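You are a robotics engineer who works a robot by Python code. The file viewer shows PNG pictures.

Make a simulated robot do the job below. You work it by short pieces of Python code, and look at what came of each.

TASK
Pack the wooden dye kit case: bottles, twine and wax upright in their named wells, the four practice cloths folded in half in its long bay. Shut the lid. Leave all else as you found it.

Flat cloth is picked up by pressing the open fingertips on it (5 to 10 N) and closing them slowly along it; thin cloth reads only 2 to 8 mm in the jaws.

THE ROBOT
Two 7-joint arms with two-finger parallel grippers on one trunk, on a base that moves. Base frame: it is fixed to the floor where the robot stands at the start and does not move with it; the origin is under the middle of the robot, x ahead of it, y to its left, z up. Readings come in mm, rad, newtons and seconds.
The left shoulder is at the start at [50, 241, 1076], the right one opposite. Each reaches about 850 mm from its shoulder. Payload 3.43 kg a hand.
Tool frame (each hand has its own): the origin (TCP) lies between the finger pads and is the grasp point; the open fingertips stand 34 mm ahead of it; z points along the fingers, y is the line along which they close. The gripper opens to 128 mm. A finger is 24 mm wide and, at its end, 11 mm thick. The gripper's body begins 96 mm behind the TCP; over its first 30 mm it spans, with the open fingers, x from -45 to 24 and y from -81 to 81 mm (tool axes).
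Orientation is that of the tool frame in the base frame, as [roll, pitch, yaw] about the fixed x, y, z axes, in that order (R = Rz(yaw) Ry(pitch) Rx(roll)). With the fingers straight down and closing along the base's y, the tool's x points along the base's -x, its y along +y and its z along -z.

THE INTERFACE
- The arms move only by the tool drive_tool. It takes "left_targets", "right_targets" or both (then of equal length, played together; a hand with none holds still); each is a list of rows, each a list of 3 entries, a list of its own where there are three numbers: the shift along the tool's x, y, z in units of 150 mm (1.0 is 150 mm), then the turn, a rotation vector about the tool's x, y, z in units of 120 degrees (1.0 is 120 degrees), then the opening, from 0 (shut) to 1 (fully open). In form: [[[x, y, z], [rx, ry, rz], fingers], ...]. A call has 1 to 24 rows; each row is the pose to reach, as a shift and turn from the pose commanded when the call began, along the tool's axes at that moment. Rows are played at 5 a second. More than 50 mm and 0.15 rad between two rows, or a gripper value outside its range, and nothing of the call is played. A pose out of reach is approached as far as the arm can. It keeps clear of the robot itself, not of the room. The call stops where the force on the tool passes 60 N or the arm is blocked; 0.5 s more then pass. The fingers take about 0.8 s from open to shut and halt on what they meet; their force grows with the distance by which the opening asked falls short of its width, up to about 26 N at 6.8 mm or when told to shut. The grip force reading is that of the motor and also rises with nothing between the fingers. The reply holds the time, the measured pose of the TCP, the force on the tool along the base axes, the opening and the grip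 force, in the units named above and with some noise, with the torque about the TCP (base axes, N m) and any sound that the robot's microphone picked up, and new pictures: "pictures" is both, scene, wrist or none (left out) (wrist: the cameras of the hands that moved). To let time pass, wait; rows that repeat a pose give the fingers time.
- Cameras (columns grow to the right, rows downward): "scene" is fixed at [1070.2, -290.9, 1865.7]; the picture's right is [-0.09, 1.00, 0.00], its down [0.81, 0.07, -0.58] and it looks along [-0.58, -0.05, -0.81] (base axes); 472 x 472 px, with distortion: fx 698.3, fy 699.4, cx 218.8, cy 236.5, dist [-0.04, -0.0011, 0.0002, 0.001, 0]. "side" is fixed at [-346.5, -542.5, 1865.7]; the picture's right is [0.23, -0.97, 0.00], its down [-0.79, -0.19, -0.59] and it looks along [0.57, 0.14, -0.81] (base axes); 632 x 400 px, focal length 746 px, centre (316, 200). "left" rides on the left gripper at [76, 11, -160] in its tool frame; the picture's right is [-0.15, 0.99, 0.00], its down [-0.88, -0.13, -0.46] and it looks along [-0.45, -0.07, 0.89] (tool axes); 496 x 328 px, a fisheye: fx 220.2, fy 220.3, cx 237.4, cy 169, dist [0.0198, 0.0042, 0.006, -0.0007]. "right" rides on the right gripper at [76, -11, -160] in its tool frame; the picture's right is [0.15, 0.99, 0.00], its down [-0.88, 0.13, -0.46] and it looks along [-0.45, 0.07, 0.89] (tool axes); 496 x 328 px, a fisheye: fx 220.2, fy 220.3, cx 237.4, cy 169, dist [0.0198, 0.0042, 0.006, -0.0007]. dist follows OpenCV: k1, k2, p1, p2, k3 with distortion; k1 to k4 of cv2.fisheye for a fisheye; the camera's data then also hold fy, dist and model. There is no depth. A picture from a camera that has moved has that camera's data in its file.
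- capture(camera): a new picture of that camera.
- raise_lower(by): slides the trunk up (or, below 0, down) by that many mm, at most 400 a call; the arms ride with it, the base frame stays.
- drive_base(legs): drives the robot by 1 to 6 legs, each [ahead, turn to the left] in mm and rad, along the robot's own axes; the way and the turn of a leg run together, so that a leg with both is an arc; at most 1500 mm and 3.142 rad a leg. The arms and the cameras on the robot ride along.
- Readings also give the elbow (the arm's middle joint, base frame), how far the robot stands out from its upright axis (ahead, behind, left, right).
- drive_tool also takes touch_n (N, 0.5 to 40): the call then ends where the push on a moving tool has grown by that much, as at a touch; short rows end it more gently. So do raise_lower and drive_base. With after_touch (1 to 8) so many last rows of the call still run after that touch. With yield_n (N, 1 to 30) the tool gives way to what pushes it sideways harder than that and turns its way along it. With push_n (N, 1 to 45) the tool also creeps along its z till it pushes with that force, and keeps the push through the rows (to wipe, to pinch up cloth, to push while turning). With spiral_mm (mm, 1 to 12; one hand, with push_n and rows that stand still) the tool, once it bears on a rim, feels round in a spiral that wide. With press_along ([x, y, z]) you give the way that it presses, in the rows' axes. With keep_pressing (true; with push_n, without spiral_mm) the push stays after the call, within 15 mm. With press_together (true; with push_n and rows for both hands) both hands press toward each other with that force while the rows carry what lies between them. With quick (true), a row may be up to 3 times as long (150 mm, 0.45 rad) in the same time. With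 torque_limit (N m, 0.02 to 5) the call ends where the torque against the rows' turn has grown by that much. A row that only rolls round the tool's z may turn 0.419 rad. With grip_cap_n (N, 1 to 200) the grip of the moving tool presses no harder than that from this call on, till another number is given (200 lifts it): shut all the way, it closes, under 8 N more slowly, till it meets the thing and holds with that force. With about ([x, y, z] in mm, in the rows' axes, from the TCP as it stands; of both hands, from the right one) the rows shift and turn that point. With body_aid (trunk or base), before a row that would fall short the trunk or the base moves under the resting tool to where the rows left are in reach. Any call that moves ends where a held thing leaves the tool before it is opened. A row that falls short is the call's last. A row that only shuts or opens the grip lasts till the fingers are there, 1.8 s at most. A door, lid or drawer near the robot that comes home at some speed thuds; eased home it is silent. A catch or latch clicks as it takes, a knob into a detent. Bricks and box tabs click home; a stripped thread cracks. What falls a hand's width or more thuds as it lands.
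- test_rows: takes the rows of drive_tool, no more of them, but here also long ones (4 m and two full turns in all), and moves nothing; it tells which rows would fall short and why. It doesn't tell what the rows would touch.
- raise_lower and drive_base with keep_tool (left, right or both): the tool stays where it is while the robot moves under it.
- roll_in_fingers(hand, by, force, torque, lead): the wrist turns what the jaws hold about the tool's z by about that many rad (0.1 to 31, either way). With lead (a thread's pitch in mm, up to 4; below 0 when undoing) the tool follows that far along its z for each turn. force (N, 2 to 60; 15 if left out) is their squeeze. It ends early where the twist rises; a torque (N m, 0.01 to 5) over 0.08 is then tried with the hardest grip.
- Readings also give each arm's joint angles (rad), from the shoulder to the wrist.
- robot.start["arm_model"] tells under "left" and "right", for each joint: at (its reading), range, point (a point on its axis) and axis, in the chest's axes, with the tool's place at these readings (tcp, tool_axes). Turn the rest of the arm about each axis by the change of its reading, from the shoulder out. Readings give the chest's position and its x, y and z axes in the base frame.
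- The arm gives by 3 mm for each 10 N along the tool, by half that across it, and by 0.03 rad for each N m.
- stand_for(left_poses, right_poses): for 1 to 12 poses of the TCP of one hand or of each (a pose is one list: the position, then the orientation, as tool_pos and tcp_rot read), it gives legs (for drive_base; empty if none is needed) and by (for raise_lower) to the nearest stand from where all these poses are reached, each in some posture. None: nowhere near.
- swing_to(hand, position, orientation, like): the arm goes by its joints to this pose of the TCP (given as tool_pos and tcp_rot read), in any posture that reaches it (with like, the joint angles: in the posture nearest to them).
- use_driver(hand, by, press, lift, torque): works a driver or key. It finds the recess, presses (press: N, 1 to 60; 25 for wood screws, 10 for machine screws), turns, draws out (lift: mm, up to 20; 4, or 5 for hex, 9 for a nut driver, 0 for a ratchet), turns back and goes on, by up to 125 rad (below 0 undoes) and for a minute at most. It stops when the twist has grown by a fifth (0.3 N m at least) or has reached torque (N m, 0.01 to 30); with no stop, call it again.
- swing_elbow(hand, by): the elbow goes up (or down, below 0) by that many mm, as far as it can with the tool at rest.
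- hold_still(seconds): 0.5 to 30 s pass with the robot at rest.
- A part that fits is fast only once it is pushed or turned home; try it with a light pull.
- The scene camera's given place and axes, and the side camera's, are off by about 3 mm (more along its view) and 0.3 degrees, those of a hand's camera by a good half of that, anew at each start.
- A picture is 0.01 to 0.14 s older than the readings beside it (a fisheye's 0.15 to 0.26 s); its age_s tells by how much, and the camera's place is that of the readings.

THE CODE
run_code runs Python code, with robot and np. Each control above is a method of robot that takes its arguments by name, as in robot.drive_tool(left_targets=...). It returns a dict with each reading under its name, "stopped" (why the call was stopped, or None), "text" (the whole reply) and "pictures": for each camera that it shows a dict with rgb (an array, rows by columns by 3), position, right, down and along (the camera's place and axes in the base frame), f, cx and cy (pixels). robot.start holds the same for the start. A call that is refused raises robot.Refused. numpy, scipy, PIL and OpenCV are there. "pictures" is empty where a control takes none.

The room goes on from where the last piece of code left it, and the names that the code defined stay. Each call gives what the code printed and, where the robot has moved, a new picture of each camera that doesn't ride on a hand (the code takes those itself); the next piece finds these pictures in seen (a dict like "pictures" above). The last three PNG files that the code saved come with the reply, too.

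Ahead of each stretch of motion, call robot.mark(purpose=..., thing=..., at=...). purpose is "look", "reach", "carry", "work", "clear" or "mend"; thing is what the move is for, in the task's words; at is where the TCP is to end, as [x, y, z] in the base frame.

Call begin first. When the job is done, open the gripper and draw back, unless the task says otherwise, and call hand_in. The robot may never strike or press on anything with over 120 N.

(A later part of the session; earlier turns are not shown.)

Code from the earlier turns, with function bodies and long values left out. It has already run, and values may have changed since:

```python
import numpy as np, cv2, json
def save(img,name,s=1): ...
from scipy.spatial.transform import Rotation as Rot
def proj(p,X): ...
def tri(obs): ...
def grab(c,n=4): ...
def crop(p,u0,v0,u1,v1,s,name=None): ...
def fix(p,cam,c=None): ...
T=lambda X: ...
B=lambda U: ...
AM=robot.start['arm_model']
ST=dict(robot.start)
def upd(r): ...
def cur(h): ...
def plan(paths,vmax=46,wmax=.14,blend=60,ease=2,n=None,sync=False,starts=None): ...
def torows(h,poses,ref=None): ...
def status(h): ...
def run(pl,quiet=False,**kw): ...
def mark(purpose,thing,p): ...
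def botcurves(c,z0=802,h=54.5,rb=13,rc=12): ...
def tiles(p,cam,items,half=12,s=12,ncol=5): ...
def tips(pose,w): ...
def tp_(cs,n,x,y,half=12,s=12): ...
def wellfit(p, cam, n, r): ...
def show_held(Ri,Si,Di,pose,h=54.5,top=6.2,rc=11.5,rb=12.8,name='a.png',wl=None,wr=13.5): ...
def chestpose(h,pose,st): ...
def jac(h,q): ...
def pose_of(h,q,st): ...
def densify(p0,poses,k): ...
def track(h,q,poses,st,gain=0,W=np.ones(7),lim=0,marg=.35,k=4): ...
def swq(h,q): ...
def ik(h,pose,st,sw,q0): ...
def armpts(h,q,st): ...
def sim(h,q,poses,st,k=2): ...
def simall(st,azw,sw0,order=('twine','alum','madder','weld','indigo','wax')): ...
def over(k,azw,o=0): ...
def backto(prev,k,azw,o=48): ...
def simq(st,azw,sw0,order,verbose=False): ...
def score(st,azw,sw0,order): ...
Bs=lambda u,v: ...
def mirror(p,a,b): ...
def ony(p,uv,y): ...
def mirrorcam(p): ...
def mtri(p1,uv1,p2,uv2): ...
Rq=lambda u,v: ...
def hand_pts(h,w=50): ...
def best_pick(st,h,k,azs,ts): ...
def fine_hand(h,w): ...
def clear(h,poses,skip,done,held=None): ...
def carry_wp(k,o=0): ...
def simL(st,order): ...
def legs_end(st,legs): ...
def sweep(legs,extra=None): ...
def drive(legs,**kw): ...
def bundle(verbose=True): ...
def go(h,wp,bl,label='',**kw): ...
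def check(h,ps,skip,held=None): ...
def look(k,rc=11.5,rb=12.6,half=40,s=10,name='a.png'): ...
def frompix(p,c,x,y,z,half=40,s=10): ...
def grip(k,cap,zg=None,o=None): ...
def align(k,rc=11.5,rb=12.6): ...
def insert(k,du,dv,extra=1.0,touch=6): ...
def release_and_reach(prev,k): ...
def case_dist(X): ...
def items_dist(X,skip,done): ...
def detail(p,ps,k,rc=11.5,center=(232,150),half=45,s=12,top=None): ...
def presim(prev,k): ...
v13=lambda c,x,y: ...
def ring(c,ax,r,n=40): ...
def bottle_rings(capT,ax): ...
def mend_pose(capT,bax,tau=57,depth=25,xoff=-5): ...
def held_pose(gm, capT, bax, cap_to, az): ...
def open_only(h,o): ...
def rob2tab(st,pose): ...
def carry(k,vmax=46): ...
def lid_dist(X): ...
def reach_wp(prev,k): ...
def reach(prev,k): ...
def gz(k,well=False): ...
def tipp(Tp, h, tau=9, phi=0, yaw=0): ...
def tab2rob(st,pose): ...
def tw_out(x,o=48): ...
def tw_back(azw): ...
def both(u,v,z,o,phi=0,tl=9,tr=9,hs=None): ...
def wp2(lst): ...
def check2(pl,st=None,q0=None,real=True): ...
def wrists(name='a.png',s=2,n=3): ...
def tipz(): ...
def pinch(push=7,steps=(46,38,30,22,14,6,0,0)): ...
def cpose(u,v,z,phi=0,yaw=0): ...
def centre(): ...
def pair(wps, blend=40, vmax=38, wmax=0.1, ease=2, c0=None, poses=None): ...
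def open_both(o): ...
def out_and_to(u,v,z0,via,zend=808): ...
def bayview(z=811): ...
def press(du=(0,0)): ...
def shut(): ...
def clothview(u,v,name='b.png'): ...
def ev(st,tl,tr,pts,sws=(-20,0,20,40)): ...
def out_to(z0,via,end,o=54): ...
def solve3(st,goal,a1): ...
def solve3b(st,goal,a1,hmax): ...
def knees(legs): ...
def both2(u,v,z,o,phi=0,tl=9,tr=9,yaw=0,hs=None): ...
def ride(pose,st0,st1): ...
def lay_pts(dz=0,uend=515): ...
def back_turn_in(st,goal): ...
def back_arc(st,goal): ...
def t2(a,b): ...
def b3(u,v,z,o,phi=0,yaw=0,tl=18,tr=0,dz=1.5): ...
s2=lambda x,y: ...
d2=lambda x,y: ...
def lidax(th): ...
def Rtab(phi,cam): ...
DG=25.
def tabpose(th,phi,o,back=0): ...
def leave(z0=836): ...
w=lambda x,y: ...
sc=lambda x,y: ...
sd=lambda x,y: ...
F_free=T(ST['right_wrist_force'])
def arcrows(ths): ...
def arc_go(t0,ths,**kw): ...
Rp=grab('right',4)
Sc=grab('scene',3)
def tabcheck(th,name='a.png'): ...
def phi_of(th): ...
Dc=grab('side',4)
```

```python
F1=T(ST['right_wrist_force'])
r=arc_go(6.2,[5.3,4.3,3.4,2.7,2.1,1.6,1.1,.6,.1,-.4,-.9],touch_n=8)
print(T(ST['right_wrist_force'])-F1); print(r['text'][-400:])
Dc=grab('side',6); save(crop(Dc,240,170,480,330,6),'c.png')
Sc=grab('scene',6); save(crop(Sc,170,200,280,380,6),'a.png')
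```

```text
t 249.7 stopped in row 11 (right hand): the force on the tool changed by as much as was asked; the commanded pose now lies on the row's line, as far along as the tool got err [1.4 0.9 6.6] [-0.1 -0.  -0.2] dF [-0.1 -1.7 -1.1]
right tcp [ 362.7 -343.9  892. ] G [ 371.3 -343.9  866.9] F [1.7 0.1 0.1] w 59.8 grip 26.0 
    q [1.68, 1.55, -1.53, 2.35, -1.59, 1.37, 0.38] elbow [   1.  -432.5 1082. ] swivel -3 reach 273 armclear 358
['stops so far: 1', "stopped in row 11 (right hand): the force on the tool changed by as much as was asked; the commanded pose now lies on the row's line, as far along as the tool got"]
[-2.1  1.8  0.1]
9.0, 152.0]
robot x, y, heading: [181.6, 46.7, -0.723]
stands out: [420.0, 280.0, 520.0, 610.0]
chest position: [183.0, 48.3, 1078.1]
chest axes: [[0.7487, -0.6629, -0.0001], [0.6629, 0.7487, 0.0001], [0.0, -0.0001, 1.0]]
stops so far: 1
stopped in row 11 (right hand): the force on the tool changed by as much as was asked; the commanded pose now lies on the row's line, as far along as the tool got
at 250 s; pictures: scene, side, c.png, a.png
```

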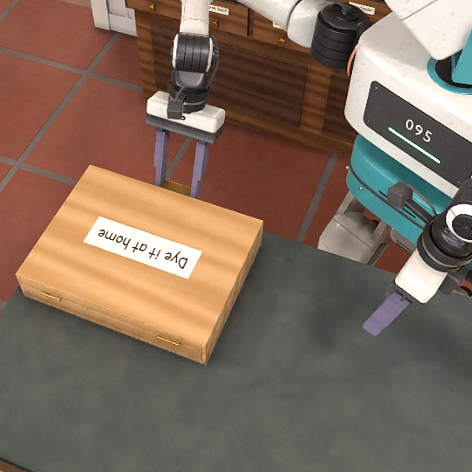

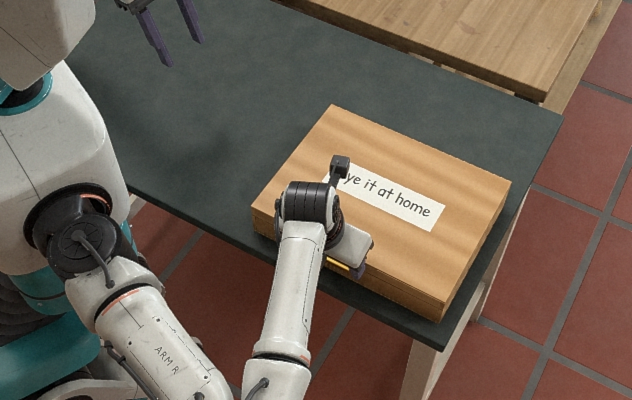

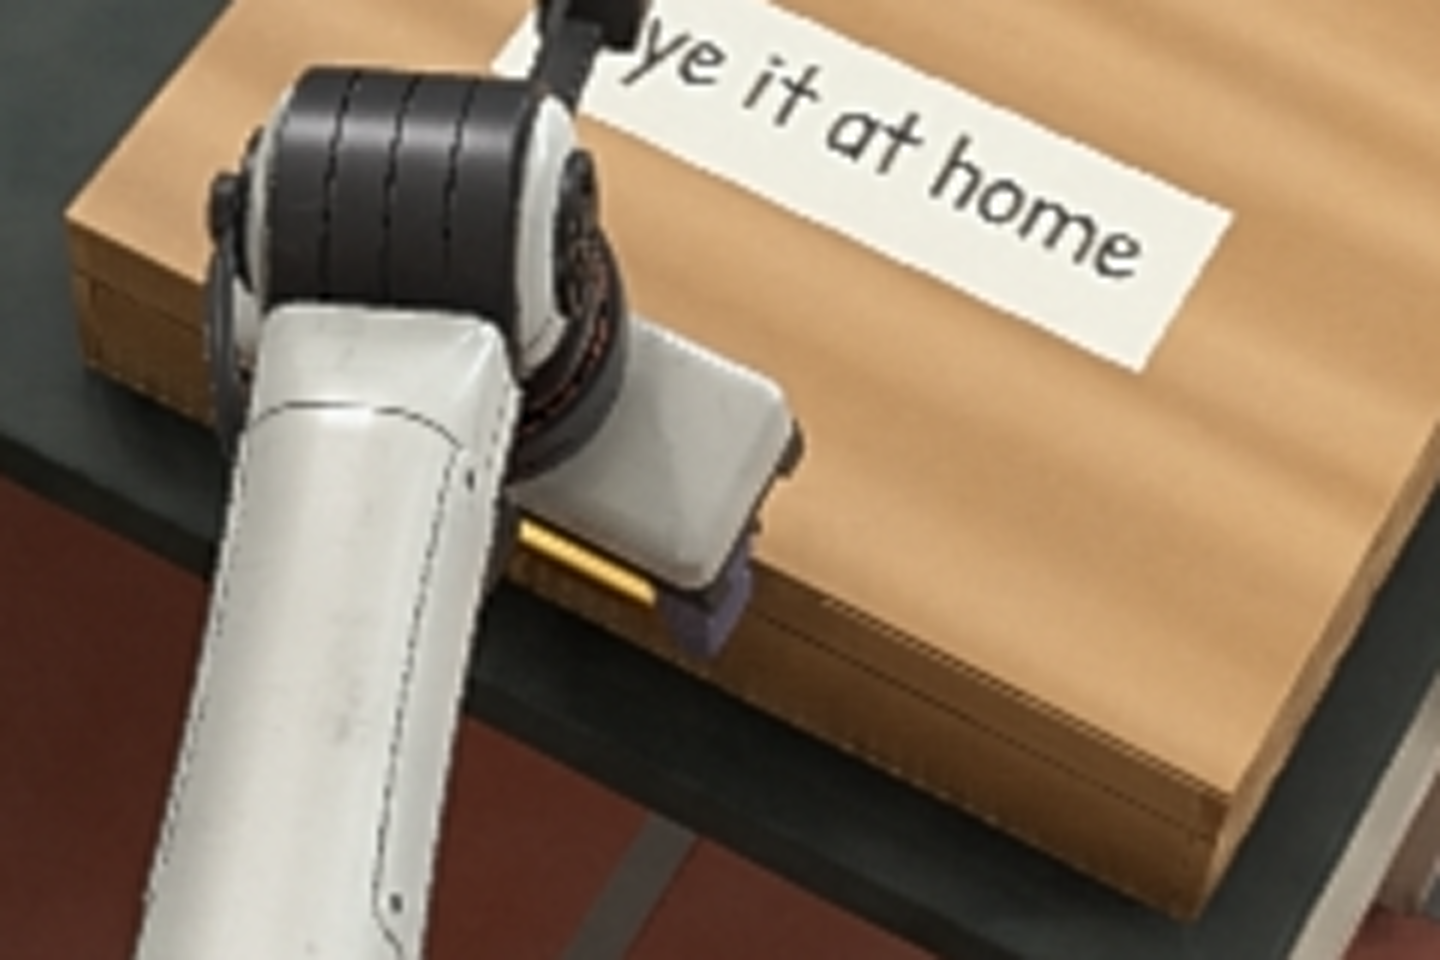

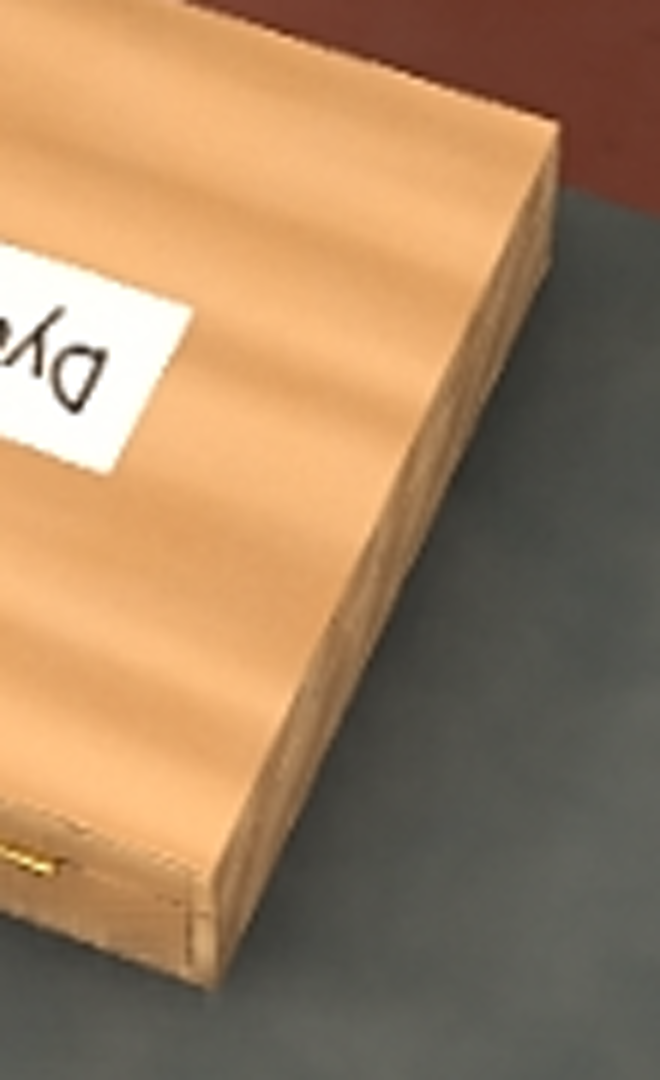

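```python
p,R=cur('right'); end=p+[-12,-8,150]
mark('clear','lid of the dye kit case',end)
open_only('right',88)
pl=plan({'right':[(p+[-12,0,45],R,100),(end,R,128)]},blend=30,vmax=38)
print(robot.test_rows(right_targets=torows('right',pl['right']))['text'][:200])
r=run(pl)
Dc=grab('side',10); Sc=grab('scene',10); Rp=grab('right',5); D,S=fix(Dc,'side'),fix(Sc,'scene')
save(crop(Dc,235,90,530,335,5),'c.png'); save(crop(Sc,0,140,290,380,5),'a.png'); save(Rp['rgb'],'b.png',2)
```

```text
t 250.4 opened to 87.8 grip 0.0 None
every row is in reach
t 252.3 stopped: None | stance [ 161.1   99.5  -24.6 1078.1]
right tcp [ 350.1 -352.  1042.1] G [ 358.8 -352.1 1017.1] F [ 1.   1.3 -0.1] w 127.9 grip 0.0 
    q [1.9, 1.42, -1.22, 2.14, -1.25, 1.79, 0.38] elbow [  34.  -441.2 1106. ] swivel -20 reach 327 armclear 405
    err [-0.6 -0.1  0.1] [-0.0, -0.06, -0.06]
   >> ["right joints allow a turn about the tool's z of: [2.618, -3.316]", 'stops so far: 1']
at 252 s; pictures: scene, side, c.png, a.png, b.png
```

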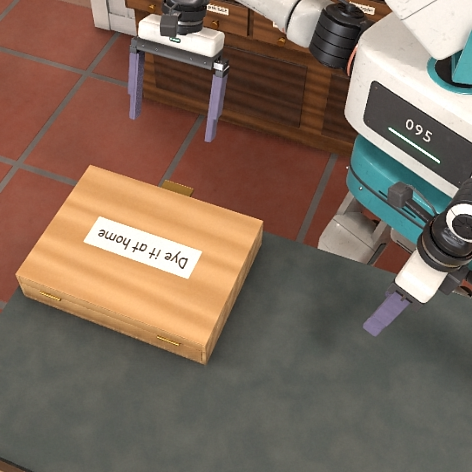

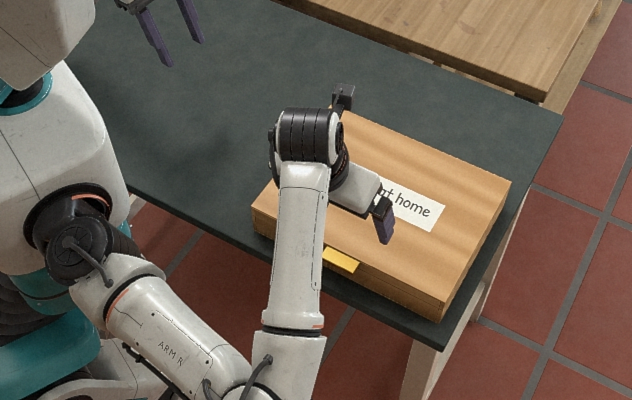

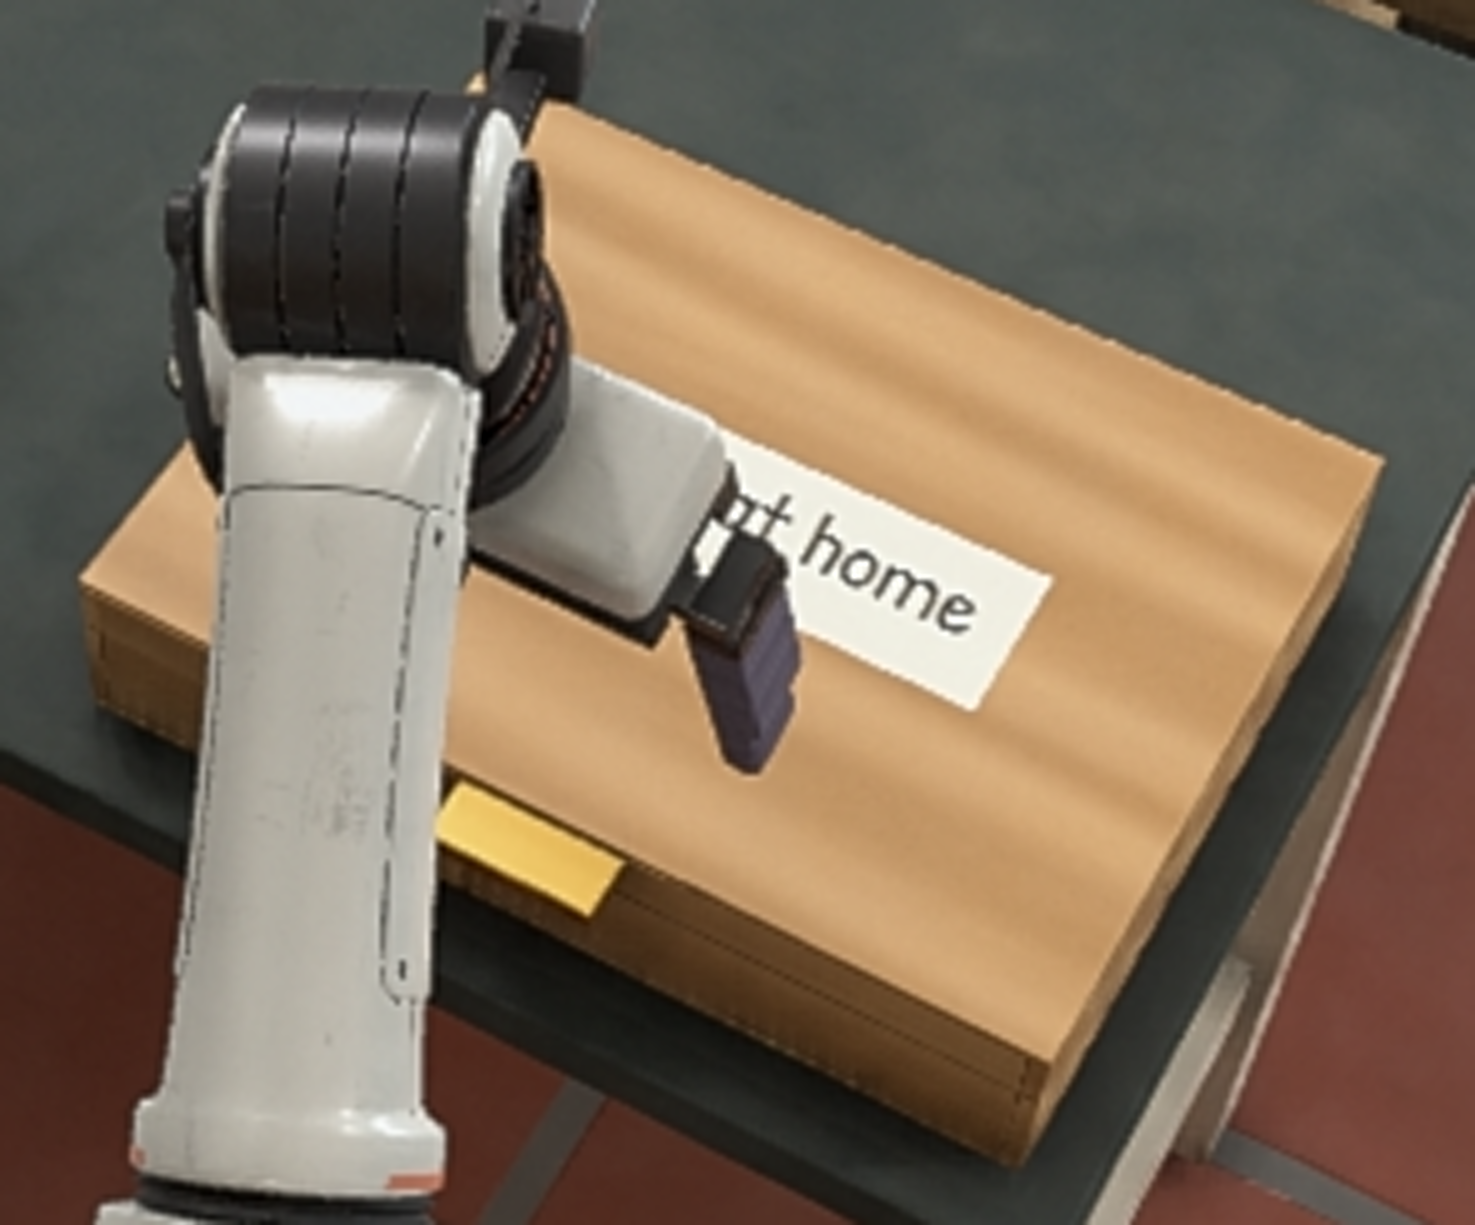

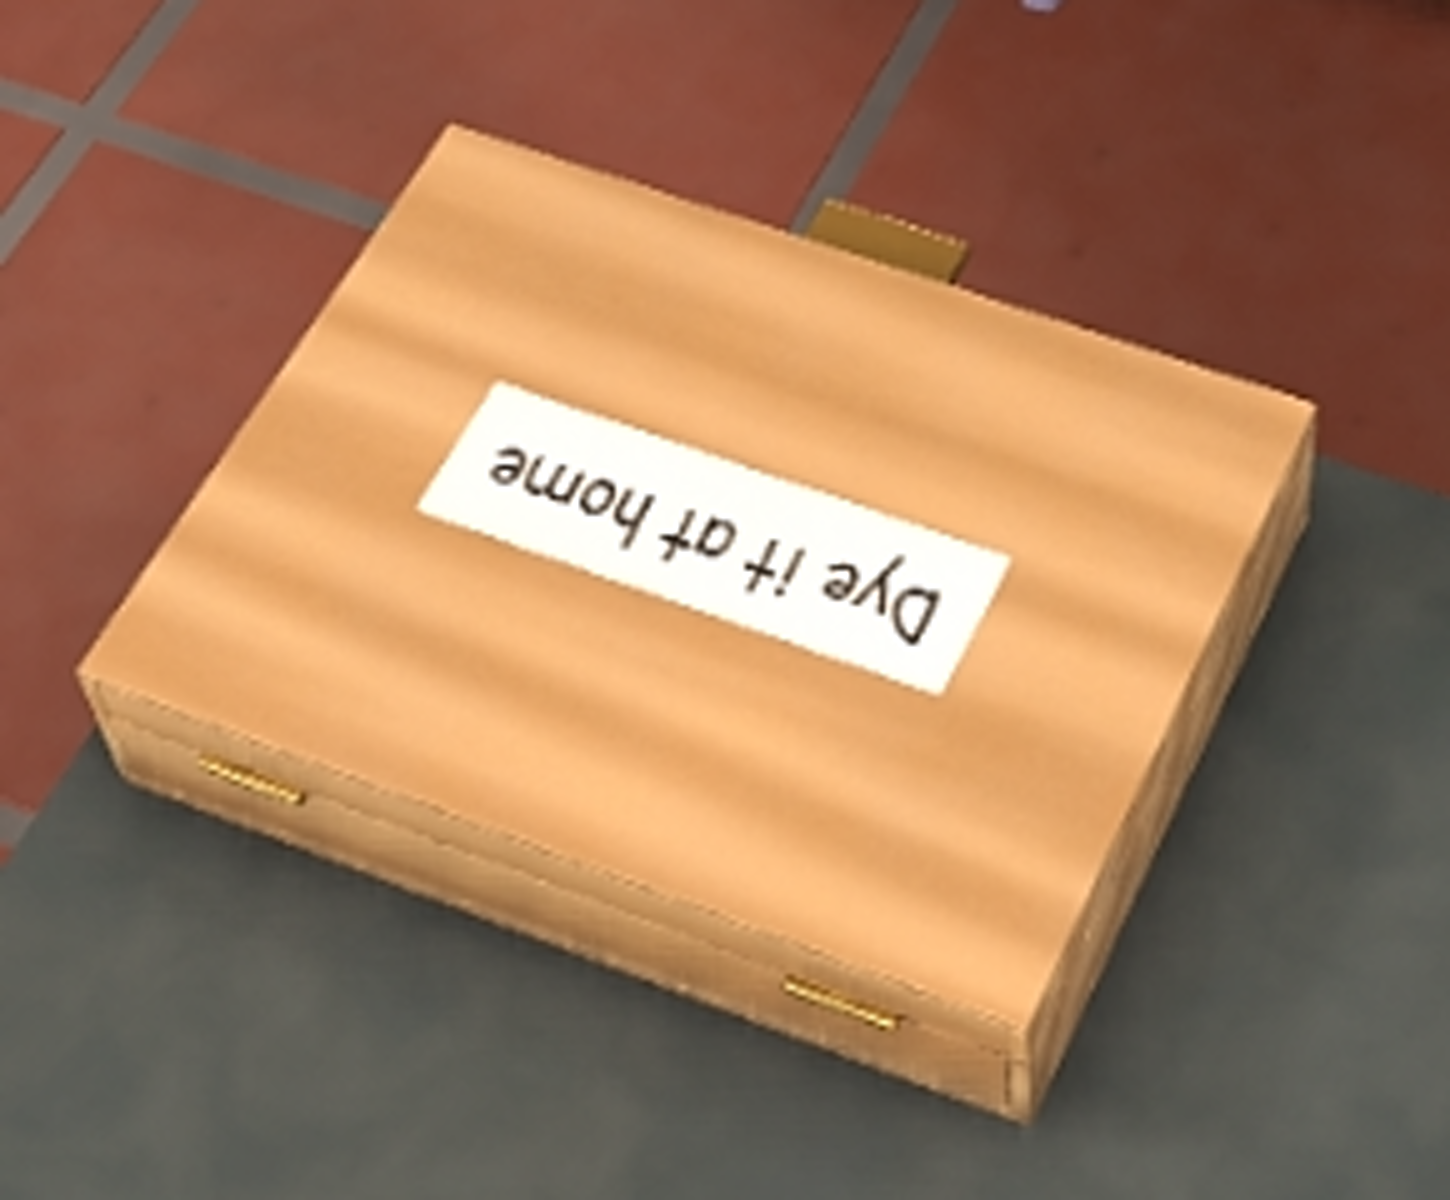

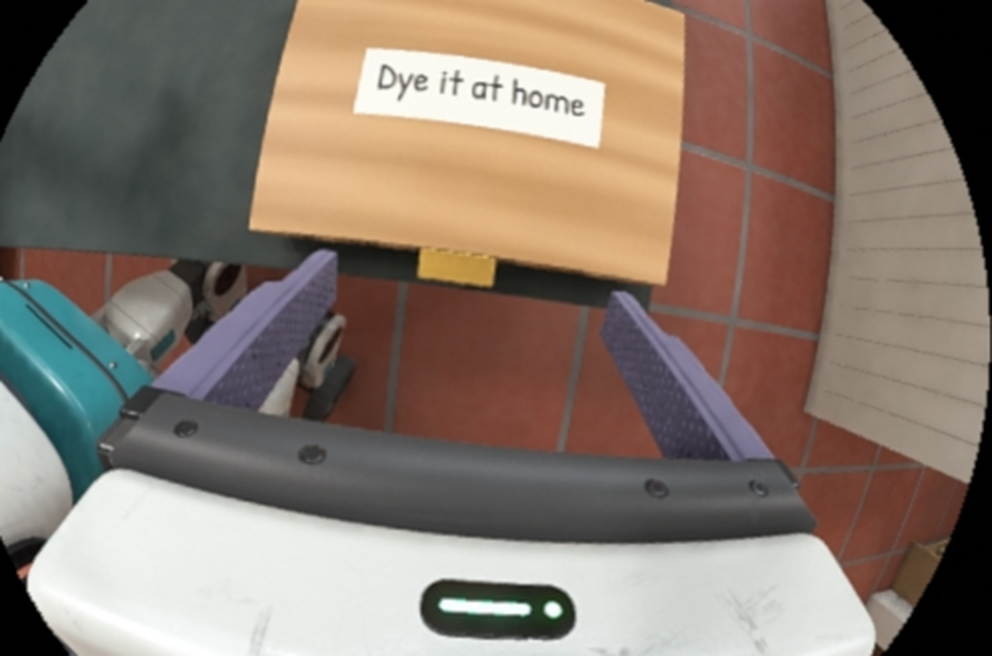

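```python
sd=lambda x,y:(235+x/5-.4,90+y/5-.4); sc=lambda x,y:(x/5-.4,140+y/5-.4)
for nme,a,b in [('front left',(80,578),(1316,406)),('front right',(1053,1060),(450,124)),('back right',(1386,459),(77,670))]:
    X,e=tri([(D,sd(*a)),(S,sc(*b))]); print(nme,T(X).round(1),e)
print({h:(ST[h+'_gripper_width'],ST[h+'_finger_force']) for h in AM},tipz())
```

```text
front left [ 388.1 -169.5  871.6] [0.1, 0.1]
front right [ 386.5 -519.1  872.1] [0.6, 0.6]
back right [ 651.  -520.6  872.1] [0.7, 0.7]
{'left': (59.8, 0.1), 'right': (127.9, 0.0)} {'left': array([550.7,  69.4, 965.5]), 'right': array([ 361.2, -352.1, 1010. ])}
at 252 s; pictures: none, as the robot has not moved
```

Request:
hand_in()

```text
Handed in.
```

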